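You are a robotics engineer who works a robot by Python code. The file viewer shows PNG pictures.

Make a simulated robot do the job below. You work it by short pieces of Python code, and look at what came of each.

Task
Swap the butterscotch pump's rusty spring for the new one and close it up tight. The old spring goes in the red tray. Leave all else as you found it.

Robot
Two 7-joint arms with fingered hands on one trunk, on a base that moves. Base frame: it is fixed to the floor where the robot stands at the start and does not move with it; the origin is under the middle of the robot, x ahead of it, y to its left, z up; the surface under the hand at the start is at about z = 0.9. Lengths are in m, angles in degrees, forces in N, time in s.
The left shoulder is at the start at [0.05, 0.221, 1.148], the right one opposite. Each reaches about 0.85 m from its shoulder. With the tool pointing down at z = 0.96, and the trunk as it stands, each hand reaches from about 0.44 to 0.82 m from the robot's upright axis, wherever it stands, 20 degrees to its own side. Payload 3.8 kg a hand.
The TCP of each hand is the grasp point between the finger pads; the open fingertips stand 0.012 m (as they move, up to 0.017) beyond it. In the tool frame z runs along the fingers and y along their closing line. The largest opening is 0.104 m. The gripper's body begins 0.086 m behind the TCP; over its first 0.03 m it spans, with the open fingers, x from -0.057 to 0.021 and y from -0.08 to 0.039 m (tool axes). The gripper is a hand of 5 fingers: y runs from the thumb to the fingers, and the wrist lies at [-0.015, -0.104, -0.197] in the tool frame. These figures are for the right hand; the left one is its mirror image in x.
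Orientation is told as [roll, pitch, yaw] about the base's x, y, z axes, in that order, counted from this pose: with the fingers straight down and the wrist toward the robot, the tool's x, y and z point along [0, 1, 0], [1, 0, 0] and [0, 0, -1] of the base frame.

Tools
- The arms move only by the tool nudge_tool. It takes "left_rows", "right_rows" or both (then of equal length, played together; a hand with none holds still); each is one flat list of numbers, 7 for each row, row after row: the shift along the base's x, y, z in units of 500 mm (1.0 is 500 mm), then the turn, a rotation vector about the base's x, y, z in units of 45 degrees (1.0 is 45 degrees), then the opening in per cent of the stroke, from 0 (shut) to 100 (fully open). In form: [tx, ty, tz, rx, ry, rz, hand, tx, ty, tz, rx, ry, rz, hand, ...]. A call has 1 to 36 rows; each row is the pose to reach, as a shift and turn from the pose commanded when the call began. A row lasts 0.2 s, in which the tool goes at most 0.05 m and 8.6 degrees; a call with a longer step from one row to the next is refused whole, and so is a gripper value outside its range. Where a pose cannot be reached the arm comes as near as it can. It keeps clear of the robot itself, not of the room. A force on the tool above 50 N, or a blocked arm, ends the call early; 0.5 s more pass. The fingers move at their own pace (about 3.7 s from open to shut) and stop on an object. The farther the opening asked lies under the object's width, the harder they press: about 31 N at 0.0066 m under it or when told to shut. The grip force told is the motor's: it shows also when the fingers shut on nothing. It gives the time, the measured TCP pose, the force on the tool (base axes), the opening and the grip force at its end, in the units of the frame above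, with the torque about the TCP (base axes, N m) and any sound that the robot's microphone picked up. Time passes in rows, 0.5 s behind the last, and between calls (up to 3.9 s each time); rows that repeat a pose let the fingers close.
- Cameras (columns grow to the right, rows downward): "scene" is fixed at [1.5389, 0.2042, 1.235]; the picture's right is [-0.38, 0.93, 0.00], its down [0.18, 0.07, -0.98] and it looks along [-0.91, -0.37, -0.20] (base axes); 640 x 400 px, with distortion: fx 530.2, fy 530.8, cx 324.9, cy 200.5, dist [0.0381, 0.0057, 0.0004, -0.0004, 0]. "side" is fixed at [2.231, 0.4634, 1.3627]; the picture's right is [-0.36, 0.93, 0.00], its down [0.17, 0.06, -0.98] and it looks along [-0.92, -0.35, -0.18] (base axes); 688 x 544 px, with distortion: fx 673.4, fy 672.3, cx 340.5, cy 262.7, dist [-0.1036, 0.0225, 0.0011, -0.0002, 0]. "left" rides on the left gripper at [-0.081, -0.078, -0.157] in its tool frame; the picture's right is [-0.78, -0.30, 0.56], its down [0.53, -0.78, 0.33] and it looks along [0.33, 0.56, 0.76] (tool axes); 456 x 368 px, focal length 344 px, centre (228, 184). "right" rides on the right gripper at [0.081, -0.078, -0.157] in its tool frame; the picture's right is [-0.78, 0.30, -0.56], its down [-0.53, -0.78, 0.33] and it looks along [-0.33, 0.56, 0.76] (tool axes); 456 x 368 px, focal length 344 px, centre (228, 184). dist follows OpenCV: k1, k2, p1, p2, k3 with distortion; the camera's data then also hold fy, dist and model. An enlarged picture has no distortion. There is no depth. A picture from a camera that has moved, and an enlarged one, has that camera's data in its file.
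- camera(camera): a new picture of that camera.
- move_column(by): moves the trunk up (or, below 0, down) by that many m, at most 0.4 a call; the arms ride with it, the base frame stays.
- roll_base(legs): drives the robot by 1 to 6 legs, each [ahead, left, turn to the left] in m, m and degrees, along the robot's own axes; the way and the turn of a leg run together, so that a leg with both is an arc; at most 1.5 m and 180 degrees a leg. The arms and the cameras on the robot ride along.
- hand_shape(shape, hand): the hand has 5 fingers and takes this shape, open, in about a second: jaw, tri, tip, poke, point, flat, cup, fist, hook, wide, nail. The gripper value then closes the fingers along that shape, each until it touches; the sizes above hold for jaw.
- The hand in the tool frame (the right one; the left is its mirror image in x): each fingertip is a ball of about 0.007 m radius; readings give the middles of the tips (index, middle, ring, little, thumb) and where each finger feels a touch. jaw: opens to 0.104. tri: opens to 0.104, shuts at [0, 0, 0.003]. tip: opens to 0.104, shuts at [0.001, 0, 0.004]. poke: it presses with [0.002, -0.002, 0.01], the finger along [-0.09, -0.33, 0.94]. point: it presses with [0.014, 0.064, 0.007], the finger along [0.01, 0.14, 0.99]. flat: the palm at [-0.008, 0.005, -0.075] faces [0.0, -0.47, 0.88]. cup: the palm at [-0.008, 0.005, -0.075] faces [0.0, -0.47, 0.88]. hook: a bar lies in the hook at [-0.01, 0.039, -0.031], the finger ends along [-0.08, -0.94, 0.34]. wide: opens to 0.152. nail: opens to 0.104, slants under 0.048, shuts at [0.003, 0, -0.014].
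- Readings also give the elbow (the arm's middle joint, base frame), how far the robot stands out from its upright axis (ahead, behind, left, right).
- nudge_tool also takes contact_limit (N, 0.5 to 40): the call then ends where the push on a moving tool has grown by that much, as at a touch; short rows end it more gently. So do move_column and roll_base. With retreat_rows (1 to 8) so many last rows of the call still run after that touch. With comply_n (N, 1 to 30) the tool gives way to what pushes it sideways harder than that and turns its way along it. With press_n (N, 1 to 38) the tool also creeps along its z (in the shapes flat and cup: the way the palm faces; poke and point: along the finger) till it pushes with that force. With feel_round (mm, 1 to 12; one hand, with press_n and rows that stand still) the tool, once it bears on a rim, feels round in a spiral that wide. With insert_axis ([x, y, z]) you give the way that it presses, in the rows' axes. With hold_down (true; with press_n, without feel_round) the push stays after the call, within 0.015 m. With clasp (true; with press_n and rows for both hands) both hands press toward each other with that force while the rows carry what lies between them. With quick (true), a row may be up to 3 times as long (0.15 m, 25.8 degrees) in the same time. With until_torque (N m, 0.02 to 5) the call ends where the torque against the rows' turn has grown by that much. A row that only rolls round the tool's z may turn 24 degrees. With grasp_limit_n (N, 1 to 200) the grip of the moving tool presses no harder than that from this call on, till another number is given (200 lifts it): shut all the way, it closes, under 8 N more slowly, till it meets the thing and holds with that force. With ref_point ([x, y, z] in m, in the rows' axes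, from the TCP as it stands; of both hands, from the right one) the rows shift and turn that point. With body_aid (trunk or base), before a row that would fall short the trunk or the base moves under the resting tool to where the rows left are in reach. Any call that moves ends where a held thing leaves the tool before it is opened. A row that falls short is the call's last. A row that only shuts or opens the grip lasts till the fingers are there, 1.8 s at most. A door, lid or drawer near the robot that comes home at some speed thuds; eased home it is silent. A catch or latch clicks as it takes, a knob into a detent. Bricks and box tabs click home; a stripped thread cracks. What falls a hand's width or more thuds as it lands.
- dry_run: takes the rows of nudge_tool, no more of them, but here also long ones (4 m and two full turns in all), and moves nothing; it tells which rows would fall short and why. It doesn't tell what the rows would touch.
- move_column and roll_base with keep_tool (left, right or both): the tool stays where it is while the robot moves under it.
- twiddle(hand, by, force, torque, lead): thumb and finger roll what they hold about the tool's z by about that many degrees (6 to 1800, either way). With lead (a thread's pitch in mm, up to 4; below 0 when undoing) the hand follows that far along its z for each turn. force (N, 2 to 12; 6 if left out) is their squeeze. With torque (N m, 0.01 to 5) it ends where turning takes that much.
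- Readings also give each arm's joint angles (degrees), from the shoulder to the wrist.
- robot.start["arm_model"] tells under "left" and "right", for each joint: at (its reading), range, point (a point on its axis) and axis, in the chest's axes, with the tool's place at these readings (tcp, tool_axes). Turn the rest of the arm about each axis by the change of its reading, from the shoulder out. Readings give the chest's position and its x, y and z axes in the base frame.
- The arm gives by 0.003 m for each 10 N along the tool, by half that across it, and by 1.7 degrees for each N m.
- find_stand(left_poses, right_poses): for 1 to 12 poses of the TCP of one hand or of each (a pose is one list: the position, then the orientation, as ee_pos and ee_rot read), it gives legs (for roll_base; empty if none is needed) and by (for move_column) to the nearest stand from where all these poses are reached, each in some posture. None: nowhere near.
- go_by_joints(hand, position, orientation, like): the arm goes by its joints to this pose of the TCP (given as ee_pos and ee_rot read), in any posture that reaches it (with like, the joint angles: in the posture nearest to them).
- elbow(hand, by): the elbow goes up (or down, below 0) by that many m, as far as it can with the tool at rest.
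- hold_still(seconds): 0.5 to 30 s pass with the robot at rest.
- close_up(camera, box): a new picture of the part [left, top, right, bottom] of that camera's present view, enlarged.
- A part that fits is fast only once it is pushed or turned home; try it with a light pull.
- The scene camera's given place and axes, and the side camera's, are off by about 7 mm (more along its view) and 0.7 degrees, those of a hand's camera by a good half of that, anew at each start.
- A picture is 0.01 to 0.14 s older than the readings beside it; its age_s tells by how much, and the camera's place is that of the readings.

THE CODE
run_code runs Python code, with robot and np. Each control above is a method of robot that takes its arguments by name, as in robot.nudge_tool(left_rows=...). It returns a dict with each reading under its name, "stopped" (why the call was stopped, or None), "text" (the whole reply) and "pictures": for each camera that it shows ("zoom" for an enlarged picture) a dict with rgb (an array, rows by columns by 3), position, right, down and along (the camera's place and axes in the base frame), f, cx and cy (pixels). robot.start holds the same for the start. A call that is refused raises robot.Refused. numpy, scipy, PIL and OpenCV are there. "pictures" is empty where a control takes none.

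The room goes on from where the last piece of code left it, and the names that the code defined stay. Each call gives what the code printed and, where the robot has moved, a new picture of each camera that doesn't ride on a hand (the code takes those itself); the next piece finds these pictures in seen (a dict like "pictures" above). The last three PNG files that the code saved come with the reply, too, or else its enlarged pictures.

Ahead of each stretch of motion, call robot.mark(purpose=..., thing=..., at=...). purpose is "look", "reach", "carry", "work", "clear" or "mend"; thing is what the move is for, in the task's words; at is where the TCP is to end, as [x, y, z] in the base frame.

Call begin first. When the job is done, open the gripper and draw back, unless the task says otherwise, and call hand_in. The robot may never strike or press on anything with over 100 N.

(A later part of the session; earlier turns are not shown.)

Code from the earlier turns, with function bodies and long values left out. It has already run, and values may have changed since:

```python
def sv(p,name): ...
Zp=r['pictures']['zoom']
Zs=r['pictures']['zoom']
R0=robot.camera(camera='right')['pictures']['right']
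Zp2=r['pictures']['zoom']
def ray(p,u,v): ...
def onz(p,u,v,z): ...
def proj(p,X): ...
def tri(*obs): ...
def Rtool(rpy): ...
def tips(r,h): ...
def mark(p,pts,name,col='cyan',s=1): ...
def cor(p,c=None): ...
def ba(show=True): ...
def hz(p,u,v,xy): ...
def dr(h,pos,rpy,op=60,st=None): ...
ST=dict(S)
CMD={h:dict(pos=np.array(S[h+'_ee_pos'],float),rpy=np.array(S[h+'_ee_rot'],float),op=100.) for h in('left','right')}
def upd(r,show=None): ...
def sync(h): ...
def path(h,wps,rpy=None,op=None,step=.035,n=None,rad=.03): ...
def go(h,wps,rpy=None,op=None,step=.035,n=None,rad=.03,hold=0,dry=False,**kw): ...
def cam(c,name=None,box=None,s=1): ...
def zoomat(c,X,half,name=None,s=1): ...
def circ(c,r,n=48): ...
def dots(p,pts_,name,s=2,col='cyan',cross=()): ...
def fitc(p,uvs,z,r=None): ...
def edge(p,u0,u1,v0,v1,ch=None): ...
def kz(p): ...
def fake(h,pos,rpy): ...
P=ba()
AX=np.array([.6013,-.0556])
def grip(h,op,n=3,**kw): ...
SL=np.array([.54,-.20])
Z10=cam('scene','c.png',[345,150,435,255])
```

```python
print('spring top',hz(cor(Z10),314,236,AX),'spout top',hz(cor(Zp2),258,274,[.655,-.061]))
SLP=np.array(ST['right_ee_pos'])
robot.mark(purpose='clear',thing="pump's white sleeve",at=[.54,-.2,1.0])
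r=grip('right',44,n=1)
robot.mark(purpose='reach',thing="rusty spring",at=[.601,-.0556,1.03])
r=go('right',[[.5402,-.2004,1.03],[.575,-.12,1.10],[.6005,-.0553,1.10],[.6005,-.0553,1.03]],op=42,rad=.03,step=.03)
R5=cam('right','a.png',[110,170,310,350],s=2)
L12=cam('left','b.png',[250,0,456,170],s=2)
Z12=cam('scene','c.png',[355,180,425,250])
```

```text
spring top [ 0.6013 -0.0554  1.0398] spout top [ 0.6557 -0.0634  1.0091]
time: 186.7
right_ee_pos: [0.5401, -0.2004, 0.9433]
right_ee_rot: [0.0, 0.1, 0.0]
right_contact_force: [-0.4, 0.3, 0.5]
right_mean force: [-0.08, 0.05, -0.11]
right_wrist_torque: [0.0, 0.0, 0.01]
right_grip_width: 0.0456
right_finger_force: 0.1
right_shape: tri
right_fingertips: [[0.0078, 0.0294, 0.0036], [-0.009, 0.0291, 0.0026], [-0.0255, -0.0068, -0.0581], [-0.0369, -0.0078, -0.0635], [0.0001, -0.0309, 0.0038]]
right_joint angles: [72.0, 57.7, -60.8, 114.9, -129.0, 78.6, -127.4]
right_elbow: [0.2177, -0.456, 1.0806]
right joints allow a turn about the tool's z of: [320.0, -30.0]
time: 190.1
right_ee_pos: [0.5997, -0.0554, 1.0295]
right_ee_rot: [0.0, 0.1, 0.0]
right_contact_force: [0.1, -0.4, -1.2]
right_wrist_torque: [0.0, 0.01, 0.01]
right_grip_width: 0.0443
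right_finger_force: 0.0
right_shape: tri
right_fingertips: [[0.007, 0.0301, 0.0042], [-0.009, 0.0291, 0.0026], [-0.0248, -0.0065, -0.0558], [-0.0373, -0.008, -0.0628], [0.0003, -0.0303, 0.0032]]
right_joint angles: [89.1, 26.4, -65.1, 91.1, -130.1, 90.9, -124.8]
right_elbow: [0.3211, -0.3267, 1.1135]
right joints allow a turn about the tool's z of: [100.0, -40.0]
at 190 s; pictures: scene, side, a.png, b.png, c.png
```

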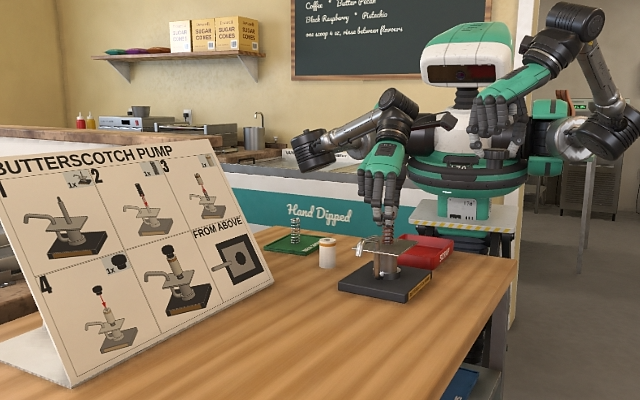

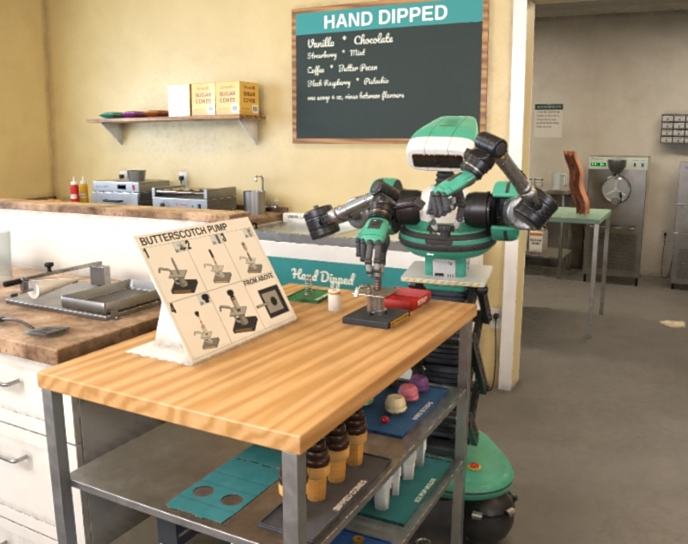

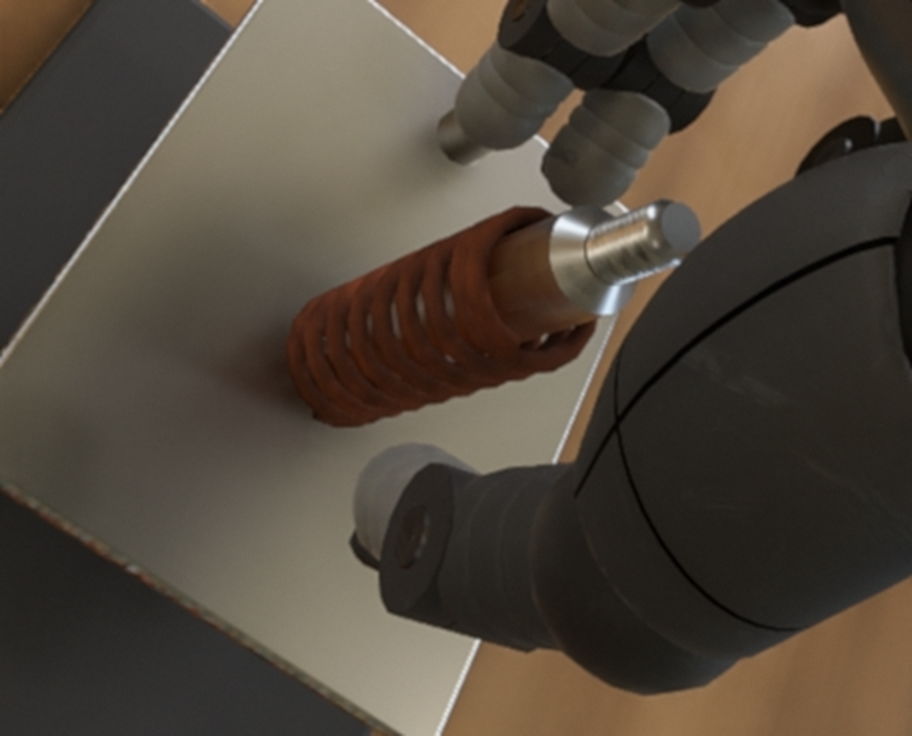

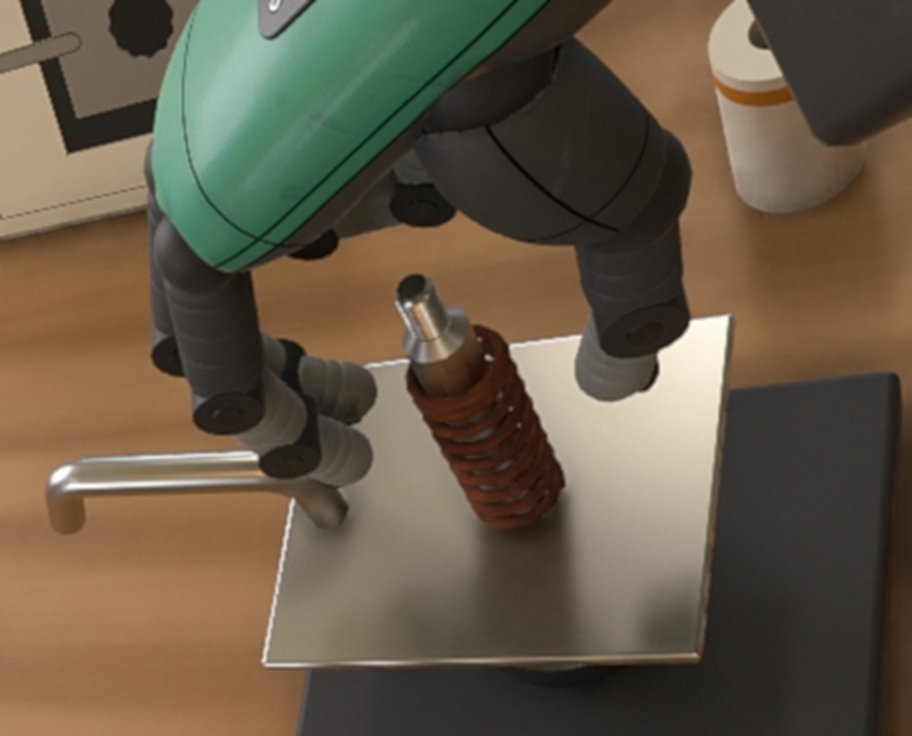

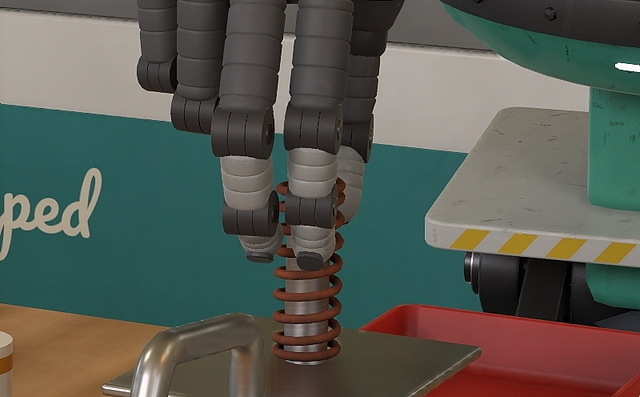

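```python
r=go('right',[[.6025,-.0553,1.03]],op=0,n=1,hold=1,grasp_limit_n=8)
R6=cam('right','a.png',[110,170,310,350],s=2)
L13=cam('left','b.png',[250,0,456,170],s=2)
Z13=cam('scene','c.png',[355,180,425,250])
c=cor(Zp); X=onz(c,428,270,.901); zt=hz(c,430,236,X)[2]; print(zt,[onz(c,*uv,zt) for uv in [(430,236),(487,184),(347,167)]])
go('right',[[.6,-.055,1.13],[.41,-.045,1.13],[.41,-.045,.953]],dry=True)
```

```text
time: 191.0
right_ee_pos: [0.6018, -0.0565, 1.0295]
right_ee_rot: [0.0, 0.1, 0.0]
right_contact_force: [0.1, 0.1, 0.1]
right_wrist_torque: [-0.03, -0.02, -0.01]
right_grip_width: 0.0264
right_finger_force: 0.0
right_shape: tri
right_fingertips: [[0.0081, 0.0195, 0.0042], [-0.0082, 0.0194, 0.0036], [-0.0248, -0.0065, -0.0558], [-0.0373, -0.008, -0.0628], [-0.0001, -0.0219, 0.0029]]
right_joint angles: [89.2, 26.3, -65.2, 90.8, -130.1, 90.7, -125.0]
right_elbow: [0.3213, -0.3258, 1.1117]
right joints allow a turn about the tool's z of: [90.0, -40.0]
0.9264068787693533 [array([0.4778, 0.0082, 0.9264]), array([0.3154, 0.0229, 0.9264]), array([ 0.3068, -0.0948,  0.9264])]
every row is in reach
right fingertips at the last pose, as now bent (base frame): [[0.426, -0.037, 0.949], [0.425, -0.054, 0.949], [0.403, -0.07, 1.008], [0.402, -0.082, 1.015], [0.39, -0.045, 0.95]]
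at 191 s; pictures: scene, side, a.png, b.png, c.png
```

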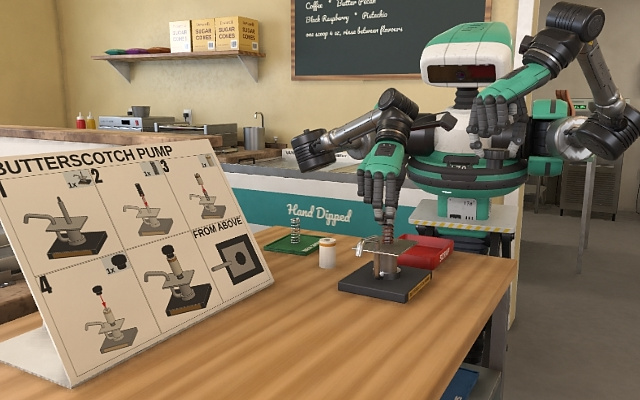

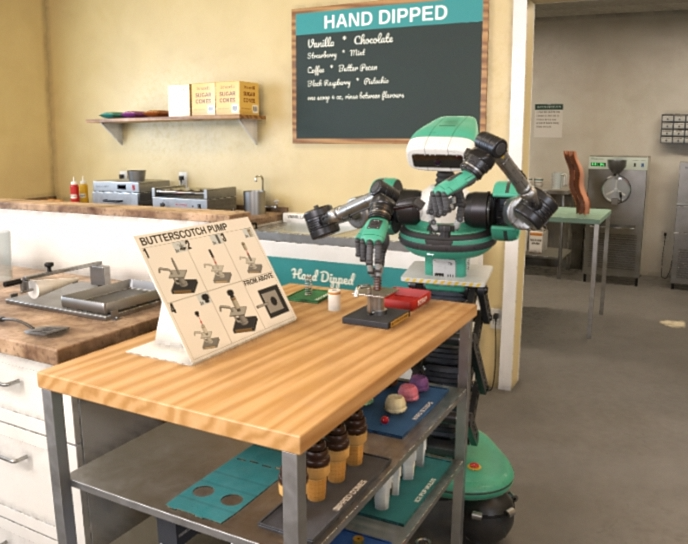

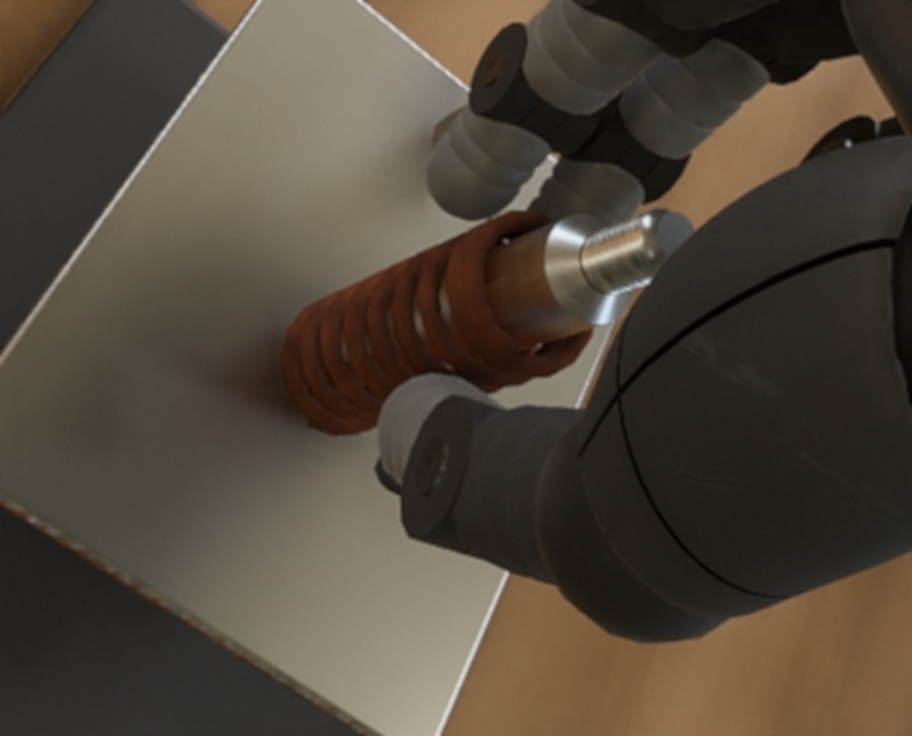

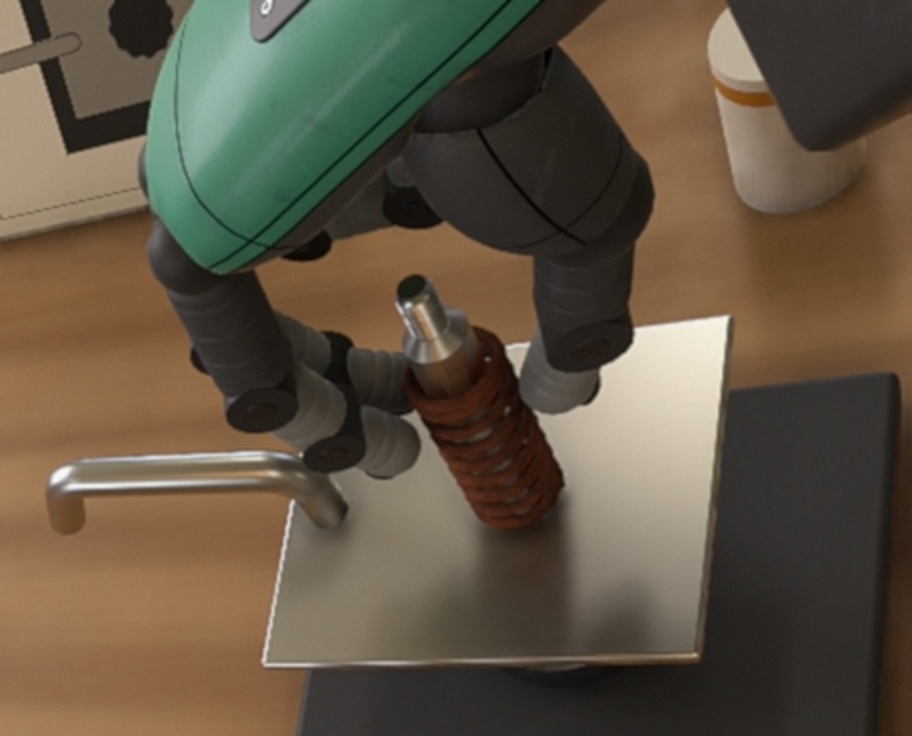

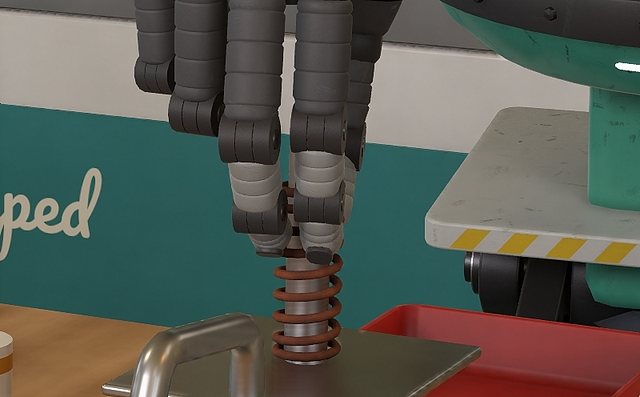

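```python
r=grip('right',0,n=1)
R6=cam('right','a.png',[110,170,310,350],s=2)
OLDREF=np.array(ST['right_ee_pos'])
if ST['right_finger_force']>3:
    robot.mark(purpose='carry',thing="rusty spring",at=[.41,-.042,.953])
    r=go('right',[[.6025,-.0553,1.132]],step=.02)
    R7=cam('right','a.png',[110,170,310,350],s=2)
    L14=cam('left','b.png',[250,0,456,170],s=2)
    Z14=cam('scene','c.png',[345,150,435,255])
```

```text
time: 191.9
right_ee_pos: [0.6018, -0.0565, 1.0293]
right_ee_rot: [0.0, 0.1, 0.0]
right_contact_force: [-0.2, 0.0, 0.0]
right_mean force: [0.38, 0.6, 0.16]
right_wrist_torque: [-0.02, 0.01, 0.0]
right_grip_width: 0.0159
right_finger_force: 5.6
right_shape: tri
right_fingertips: [[0.0091, 0.0123, 0.0044], [-0.0083, 0.0133, 0.0036], [-0.0259, -0.0074, -0.0578], [-0.036, -0.0079, -0.0648], [0.0006, -0.0174, 0.0029]]
right_touch: [[0.0046, 0.0093, 0.0042], [-0.0063, 0.0077, 0.0041], -, -, [0.0001, -0.0129, 0.0036]]
right_joint angles: [89.2, 26.3, -65.2, 90.8, -130.1, 90.7, -124.9]
right_elbow: [0.3213, -0.3258, 1.1117]
right joints allow a turn about the tool's z of: [90.0, -40.0]
time: 193.7
right_ee_pos: [0.6023, -0.055, 1.1311]
right_ee_rot: [0.0, 0.1, 0.0]
right_contact_force: [0.0, 0.1, -1.0]
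right_wrist_torque: [0.0, 0.0, 0.0]
right_grip_width: 0.0132
right_finger_force: 7.2
right_shape: tri
right_fingertips: [[0.0094, 0.0122, 0.0042], [-0.0094, 0.0113, 0.004], [-0.0247, -0.0038, -0.0662], [-0.0372, -0.0044, -0.0706], [0.0015, -0.0184, 0.0027]]
right_touch: [[0.0061, 0.008, 0.0034], [-0.0068, 0.0081, 0.0044], -, -, [0.001, -0.013, 0.0024]]
right_joint angles: [100.4, 21.7, -61.7, 82.1, -123.8, 97.5, -130.1]
right_elbow: [0.3304, -0.3071, 1.1728]
right joints allow a turn about the tool's z of: [80.0, -40.0]
at 194 s; pictures: scene, side, a.png, b.png, c.png
```

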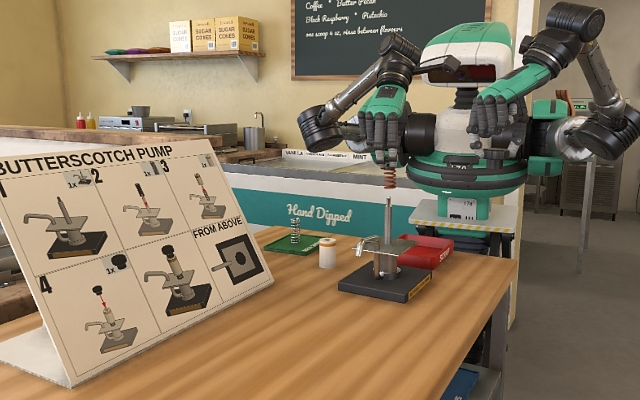

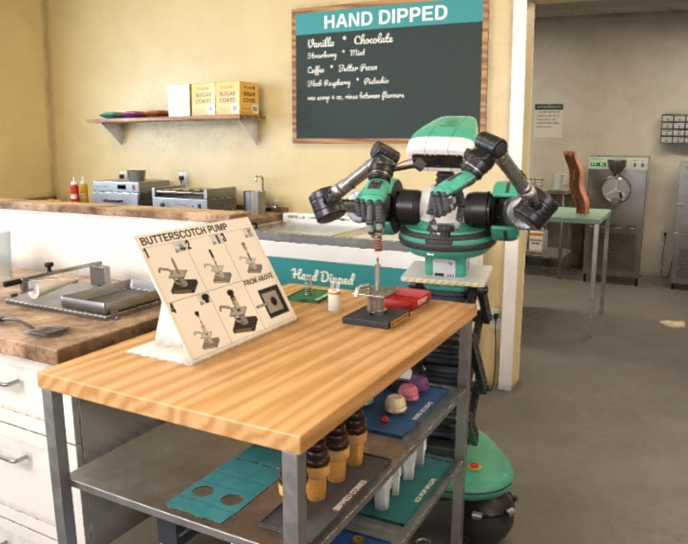

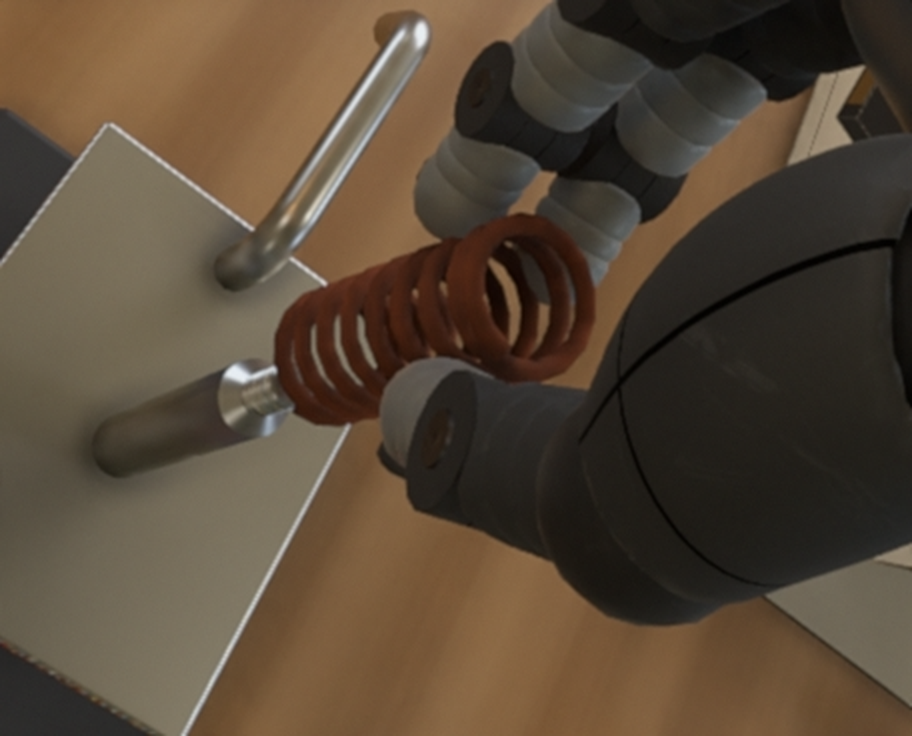

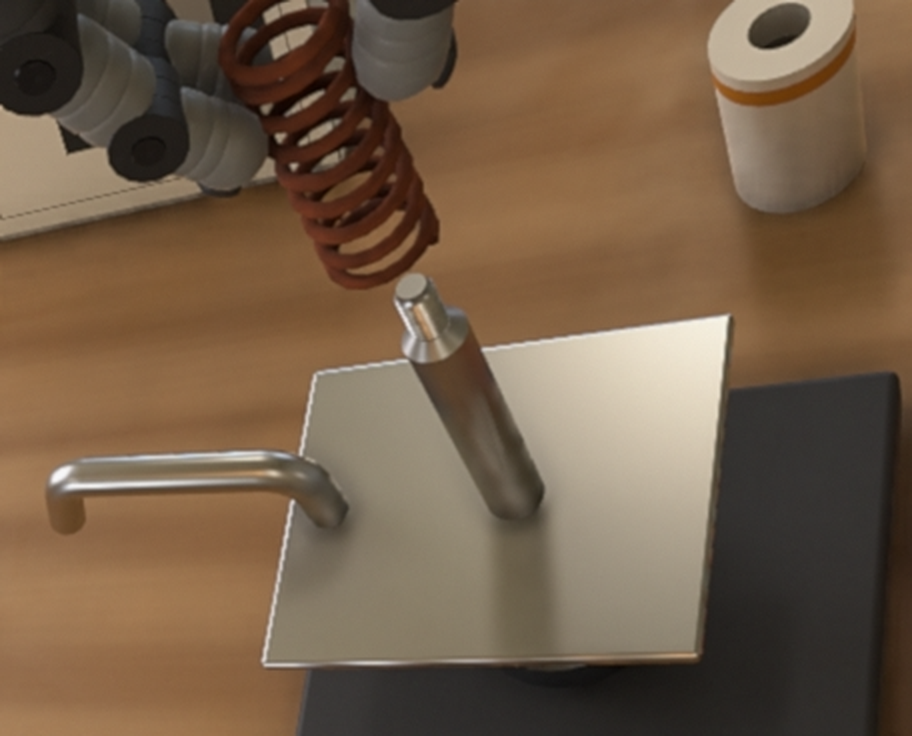

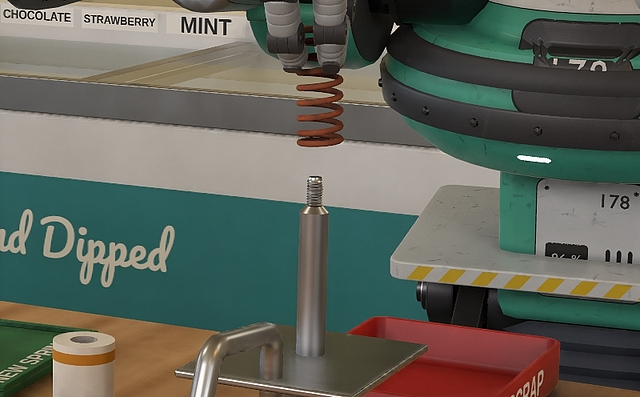

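```python
robot.mark(purpose='carry',thing="rusty spring",at=[.408,-.044,.952])
r=go('right',[[.408,-.044,1.125],[.408,-.044,.962]],rad=.09)
r=go('right',[[.408,-.044,.948]],n=6,contact_limit=2)
R8=cam('right','a.png',s=2)
Z15=zoomat('scene',[.408,-.044,.94],40,'b.png')
```

```text
time: 196.8
right_ee_pos: [0.4083, -0.0441, 0.9607]
right_ee_rot: [0.0, 0.1, 0.0]
right_contact_force: [-0.1, -0.6, -0.1]
right_wrist_torque: [0.01, 0.0, 0.03]
right_grip_width: 0.0149
right_finger_force: 8.1
right_shape: tri
right_fingertips: [[0.0078, 0.0133, 0.004], [-0.0096, 0.0128, 0.0039], [-0.0247, -0.0038, -0.0662], [-0.0372, -0.0044, -0.0706], [0.0001, -0.0178, 0.0031]]
right_touch: [[0.0051, 0.0081, 0.0034], [-0.0071, 0.0084, 0.0035], -, -, [0.0014, -0.0122, 0.0038]]
right_joint angles: [97.8, 40.6, -87.1, 133.7, -125.3, 93.6, -88.8]
right_elbow: [0.2894, -0.3912, 1.1486]
right joints allow a turn about the tool's z of: [290.0, -60.0]
time: 198.4
right_ee_pos: [0.4081, -0.0443, 0.954]
right_ee_rot: [0.0, 0.1, 0.0]
right_contact_force: [-0.4, 0.6, -0.3]
right_wrist_torque: [0.0, -0.03, -0.01]
right_grip_width: 0.0149
right_finger_force: 7.9
right_shape: tri
right_fingertips: [[0.0078, 0.0133, 0.004], [-0.0096, 0.0128, 0.0039], [-0.0247, -0.0038, -0.0662], [-0.0372, -0.0044, -0.0706], [0.0001, -0.0178, 0.0031]]
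right_touch: [[0.0055, 0.008, 0.0043], [-0.0067, 0.0085, 0.0035], -, -, [0.0013, -0.0133, 0.0034]]
right_joint angles: [96.9, 40.3, -88.1, 133.6, -126.8, 93.1, -88.3]
right_elbow: [0.2914, -0.3881, 1.1408]
right joints allow a turn about the tool's z of: [290.0, -60.0]
stopped in row 6 (right hand): the force on the tool changed by as much as was asked; the commanded pose now lies on the row's line, as far along as the tool got
at 198 s; pictures: scene, side, a.png, b.png
```

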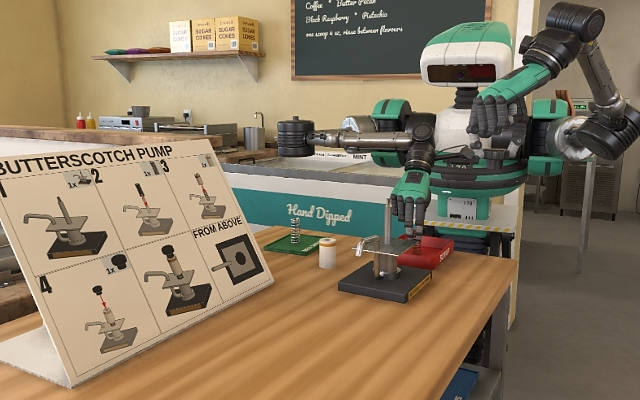

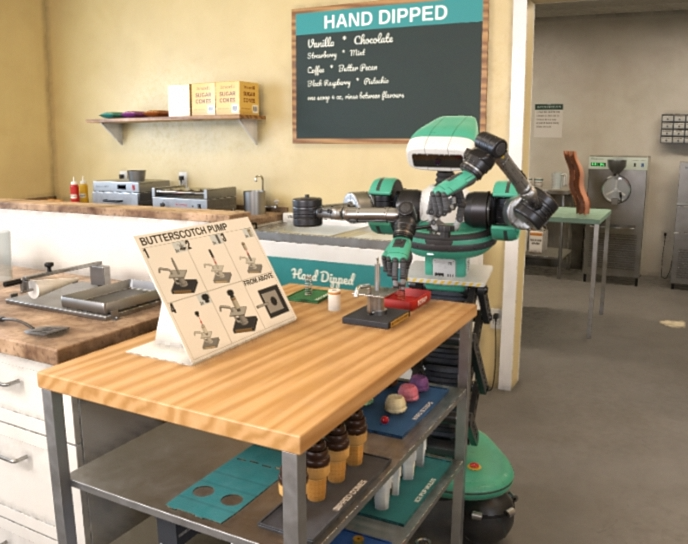

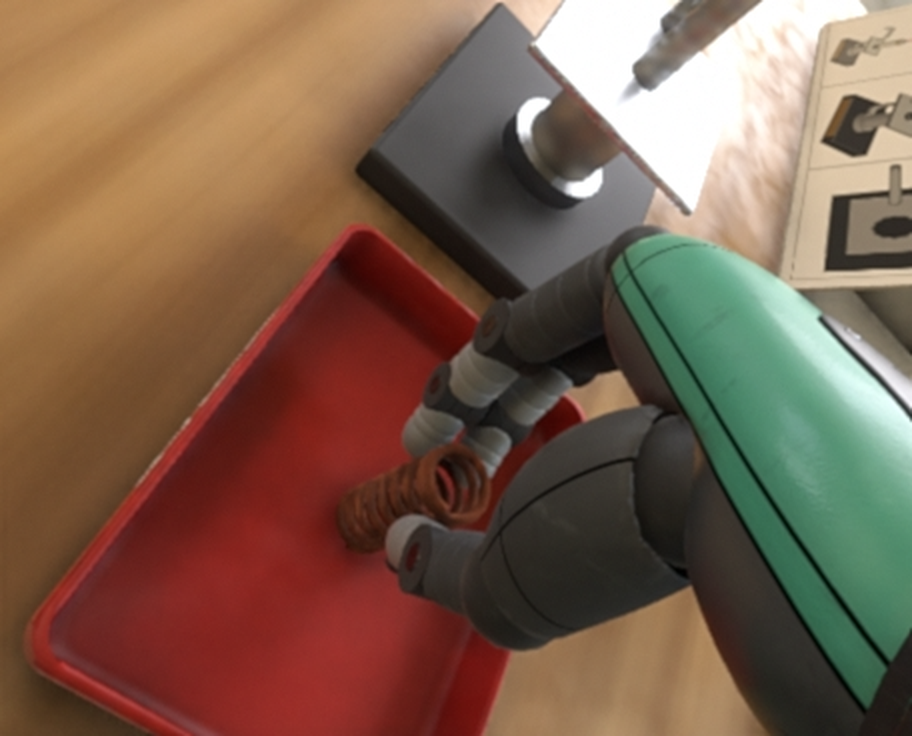

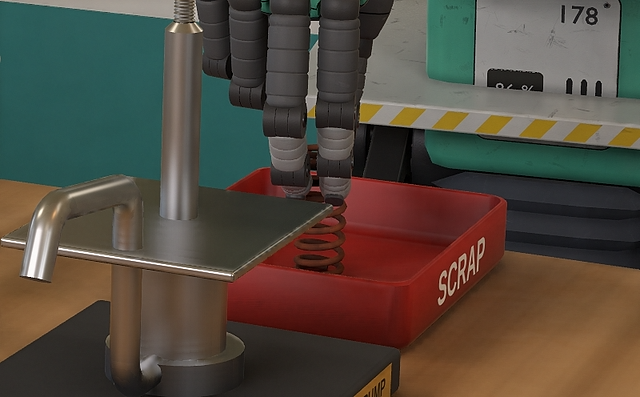

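```python
sp=onz(cor(Zs),295,249,0.907); print(sp)
robot.mark(purpose='clear',thing="rusty spring",at=[.408,-.044,1.01])
r=grip('right',40,n=1)
wp=[[.4081,-.0443,1.02],[sp[0],sp[1]+.03,1.02],[sp[0]+.002,sp[1],.995]]
go('right',wp,op=44,dry=True)
robot.mark(purpose='reach',thing="new spring",at=[float(sp[0]),float(sp[1]),.954])
r=go('right',wp,op=44,rad=.03)
R9=cam('right','a.png',s=2)
Z16=zoomat('scene',[sp[0],sp[1],.95],35,'b.png')
R9z=cam('right','c.png',[110,190,270,330],s=2)
```

```text
[ 0.4146 -0.3326  0.907 ]
time: 200.1
right_ee_pos: [0.4081, -0.0443, 0.954]
right_ee_rot: [0.0, 0.1, 0.0]
right_contact_force: [-0.7, -0.2, 0.2]
right_mean force: [-0.06, 0.0, -0.01]
right_wrist_torque: [-0.03, -0.03, -0.02]
right_grip_width: 0.0405
right_finger_force: 0.1
right_shape: tri
right_fingertips: [[0.0085, 0.0277, 0.0045], [-0.0086, 0.0286, 0.0033], [-0.0251, -0.0052, -0.0567], [-0.0369, -0.007, -0.0627], [0.0, -0.0283, 0.0033]]
right_joint angles: [96.9, 40.4, -88.1, 133.6, -126.8, 93.1, -88.3]
right_elbow: [0.2914, -0.3881, 1.1408]
right joints allow a turn about the tool's z of: [290.0, -60.0]
every row is in reach
right fingertips at the last pose, as now bent (base frame): [[0.443, -0.325, 0.99], [0.444, -0.342, 0.99], [0.41, -0.358, 1.051], [0.409, -0.37, 1.057], [0.387, -0.333, 0.991]]
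time: 203.3
right_ee_pos: [0.4159, -0.3329, 0.9929]
right_ee_rot: [0.0, 0.1, 0.0]
right_contact_force: [-0.8, 0.3, 0.5]
right_wrist_torque: [-0.02, 0.01, 0.0]
right_grip_width: 0.0438
right_finger_force: 0.1
right_shape: tri
right_fingertips: [[0.0072, 0.0303, 0.0039], [-0.0092, 0.0306, 0.0037], [-0.0252, -0.0066, -0.0562], [-0.0358, -0.0075, -0.0612], [-0.0003, -0.0314, 0.0033]]
right_joint angles: [92.8, 99.8, -75.9, 135.0, -105.6, 65.9, -140.6]
right_elbow: [0.0317, -0.5158, 1.1559]
right joints allow a turn about the tool's z of: [320.0, -20.0]
at 203 s; pictures: scene, side, a.png, b.png, c.png
```

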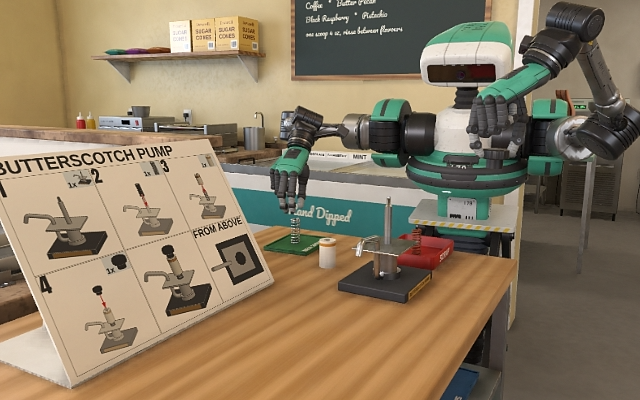

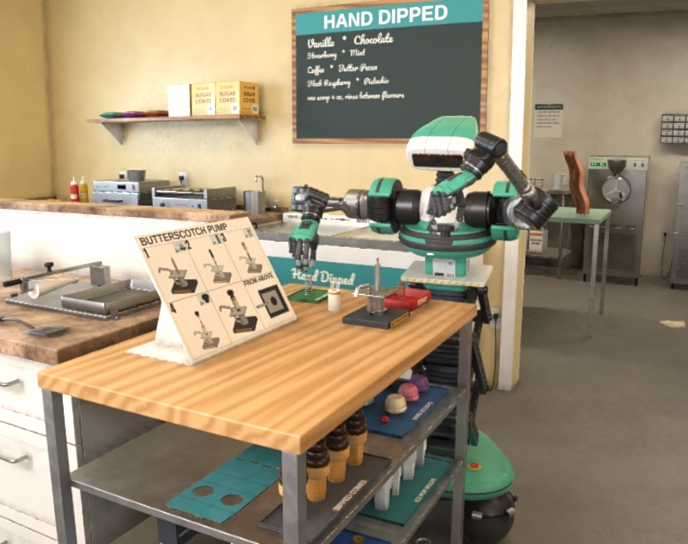

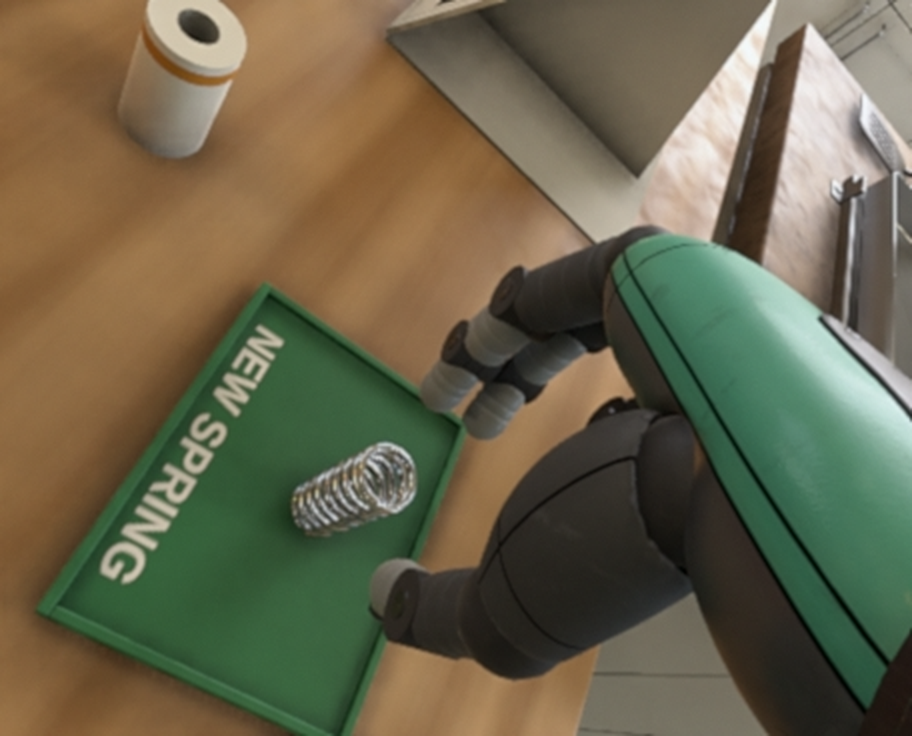

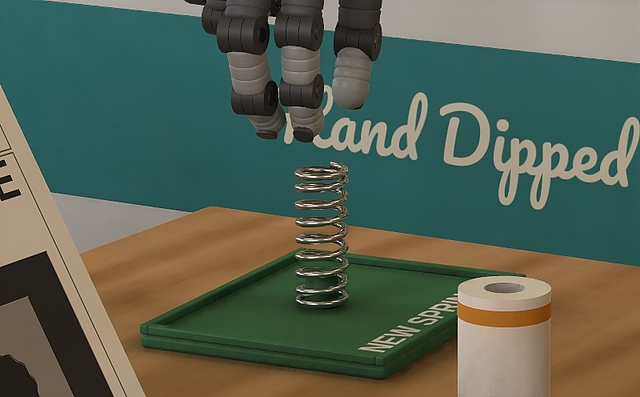

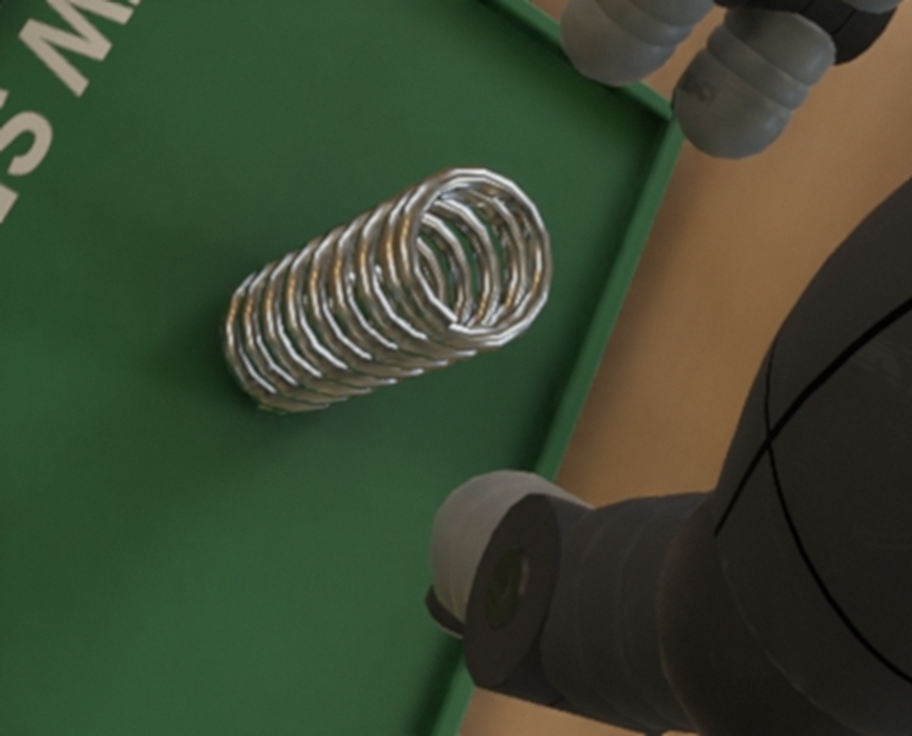

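```python
T=tri((cor(R9z),474/2,258/2),(cor(Z16),321.5,170)); print(T)
print('g1',tri((cor(R9),266/2,283/2),(cor(Z16),387,357)),P['g1'])
print('sleeve',tri((cor(R9),198/2,27/2),(cor(Z16),504,288)))
print(hz(cor(Z16),322,301,T[0]))
dots(R9z,circ(T[0],.0113)+circ([*T[0][:2],.908],.0113),'a.png')
# how the old spring sat in the hand
print('old top in hand',tri((cor(R7),521/2,297/2),(cor(L14),288/2,30/2)))
```

```text
(array([ 0.424 , -0.3273,  0.9655]), [array([1.6, 0.1]), array([0.9, 0.3])])
g1 (array([ 0.4948, -0.2671,  0.9118]), [array([-1.1, -0.2]), array([-2. , -0.8])]) [ 0.4947 -0.2673  0.9108]
sleeve (array([ 0.54  , -0.1991,  0.9577]), [array([0.3, 0.1]), array([ 0.7, -0.1])])
[ 0.4242 -0.3276  0.9097]
old top in hand (array([ 0.5989, -0.0523,  1.1427]), [array([ 0.8, -1.1]), array([1. , 0.1])])
at 203 s; pictures: a.png
```

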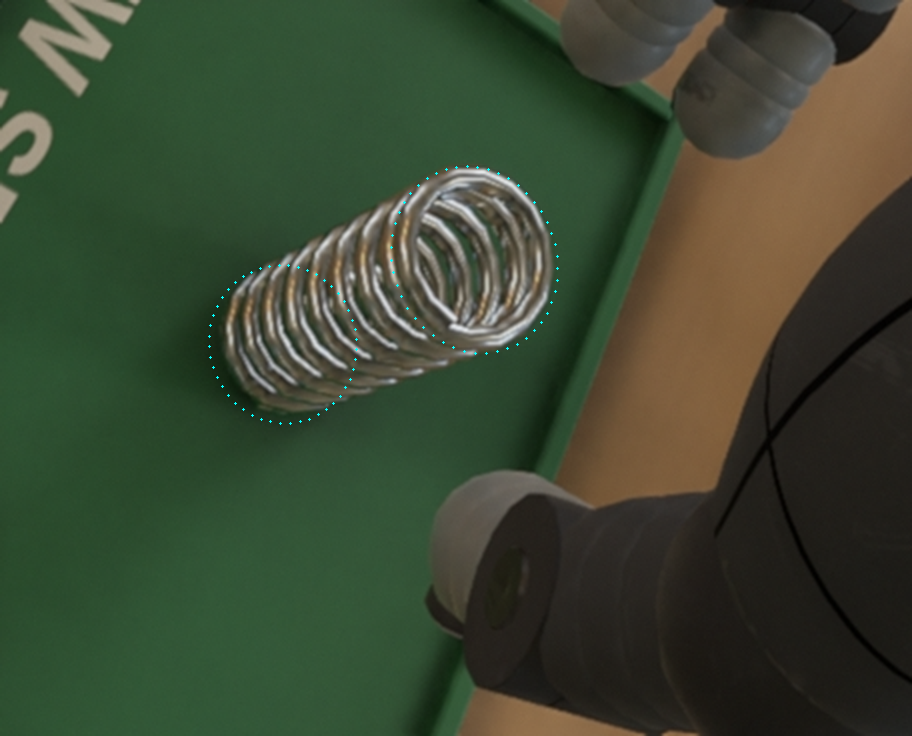

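```python
robot.mark(purpose='reach',thing="new spring",at=[.427,-.328,.955])
r=go('right',[[.427,-.328,.978],[.427,-.328,.956]],op=38,step=.015,rad=.01)
r=grip('right',0,n=1,grasp_limit_n=8)
if ST['right_finger_force']<3: r=grip('right',0,n=1)
R10=cam('right','a.png',[110,170,310,350],s=2)
Z17=zoomat('scene',[sp[0],sp[1],.95],35,'b.png')
```

```text
time: 204.6
right_ee_pos: [0.4278, -0.3285, 0.9563]
right_ee_rot: [0.0, 0.0, 0.0]
right_contact_force: [-0.1, 0.4, 0.3]
right_wrist_torque: [0.01, 0.03, 0.01]
right_grip_width: 0.0403
right_finger_force: 0.1
right_shape: tri
right_fingertips: [[0.0073, 0.0271, 0.004], [-0.009, 0.0269, 0.0038], [-0.0249, -0.0073, -0.0548], [-0.0358, -0.0075, -0.0612], [0.0005, -0.0278, 0.0028]]
right_joint angles: [88.3, 97.7, -79.4, 134.2, -112.7, 60.9, -136.9]
right_elbow: [0.044, -0.5108, 1.1547]
right joints allow a turn about the tool's z of: [320.0, -20.0]
time: 206.7
right_ee_pos: [0.4276, -0.3284, 0.9562]
right_ee_rot: [0.0, 0.1, 0.0]
right_contact_force: [-0.3, -0.3, -0.2]
right_mean force: [0.0, 0.14, 0.1]
right_wrist_torque: [0.0, 0.0, 0.0]
right_grip_width: 0.0159
right_finger_force: 6.4
right_shape: tri
right_fingertips: [[0.0092, 0.0099, 0.0042], [-0.0087, 0.0139, 0.0027], [-0.0238, -0.0073, -0.0604], [-0.0358, -0.0073, -0.0667], [-0.0004, -0.0186, 0.0039]]
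right_touch: [[0.0051, 0.0062, 0.0045], [-0.0065, 0.0091, 0.0038], -, -, [-0.0005, -0.012, 0.0033]]
right_joint angles: [88.3, 97.7, -79.4, 134.2, -112.8, 60.9, -136.9]
right_elbow: [0.0404, -0.5146, 1.1539]
right joints allow a turn about the tool's z of: [320.0, -20.0]
at 207 s; pictures: scene, side, a.png, b.png
```

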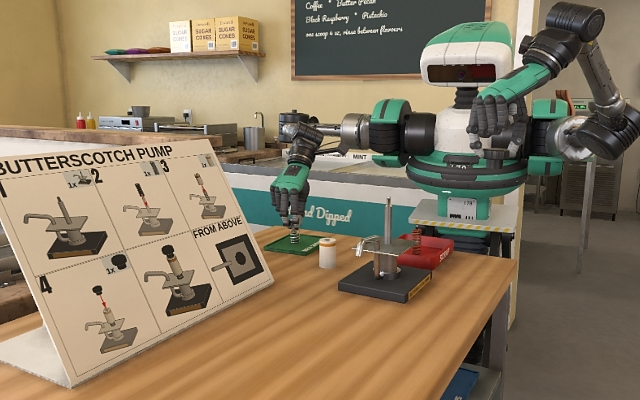

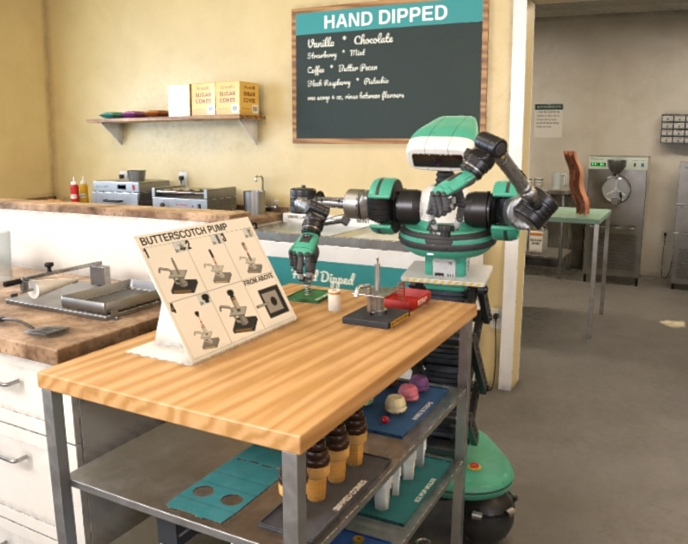

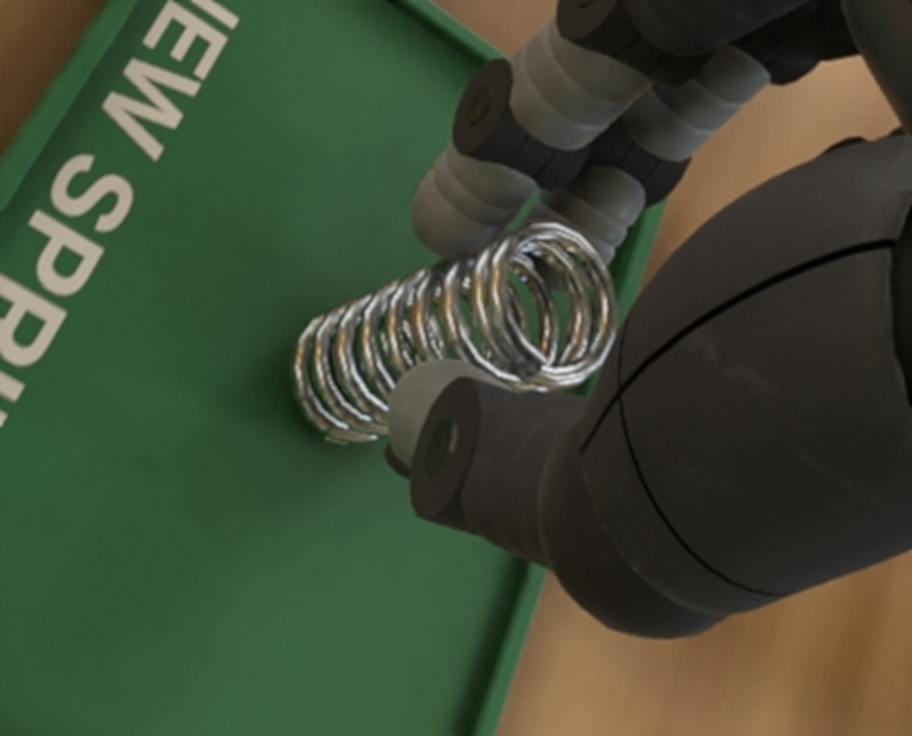

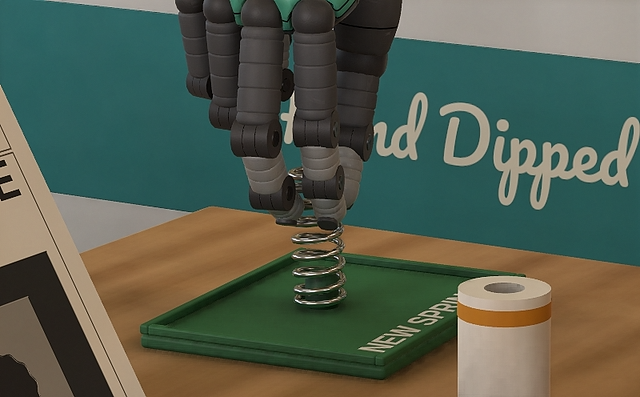

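```python
robot.mark(purpose='carry',thing="new spring",at=[.6045,-.0555,1.031])
r=go('right',[[.427,-.328,1.03],[.56,-.125,1.135],[.6042,-.0555,1.128]],rad=.06)
R11=cam('right','a.png',[110,170,310,350],s=2)
L15=cam('left','b.png',[280,0,400,100],s=2)
Z18=cam('scene','c.png',[355,160,425,230])
```

```text
time: 210.5
right_ee_pos: [0.6046, -0.0554, 1.1269]
right_ee_rot: [-0.1, 0.1, 0.0]
right_contact_force: [-0.8, -0.6, 0.0]
right_wrist_torque: [0.0, 0.01, 0.03]
right_grip_width: 0.0132
right_finger_force: 8.0
right_shape: tri
right_fingertips: [[0.0092, 0.0099, 0.0042], [-0.0085, 0.0138, 0.0041], [-0.0243, -0.0036, -0.0656], [-0.0368, -0.0056, -0.0697], [0.0, -0.0171, 0.0026]]
right_touch: [[0.0055, 0.0064, 0.0038], [-0.0078, 0.0087, 0.003], -, -, [-0.0004, -0.0122, 0.0027]]
right_joint angles: [110.9, 25.6, -77.5, 82.4, -111.8, 88.6, -125.3]
right_elbow: [0.3194, -0.3182, 1.2143]
right joints allow a turn about the tool's z of: [80.0, -40.0]
at 210 s; pictures: scene, side, a.png, b.png, c.png
```

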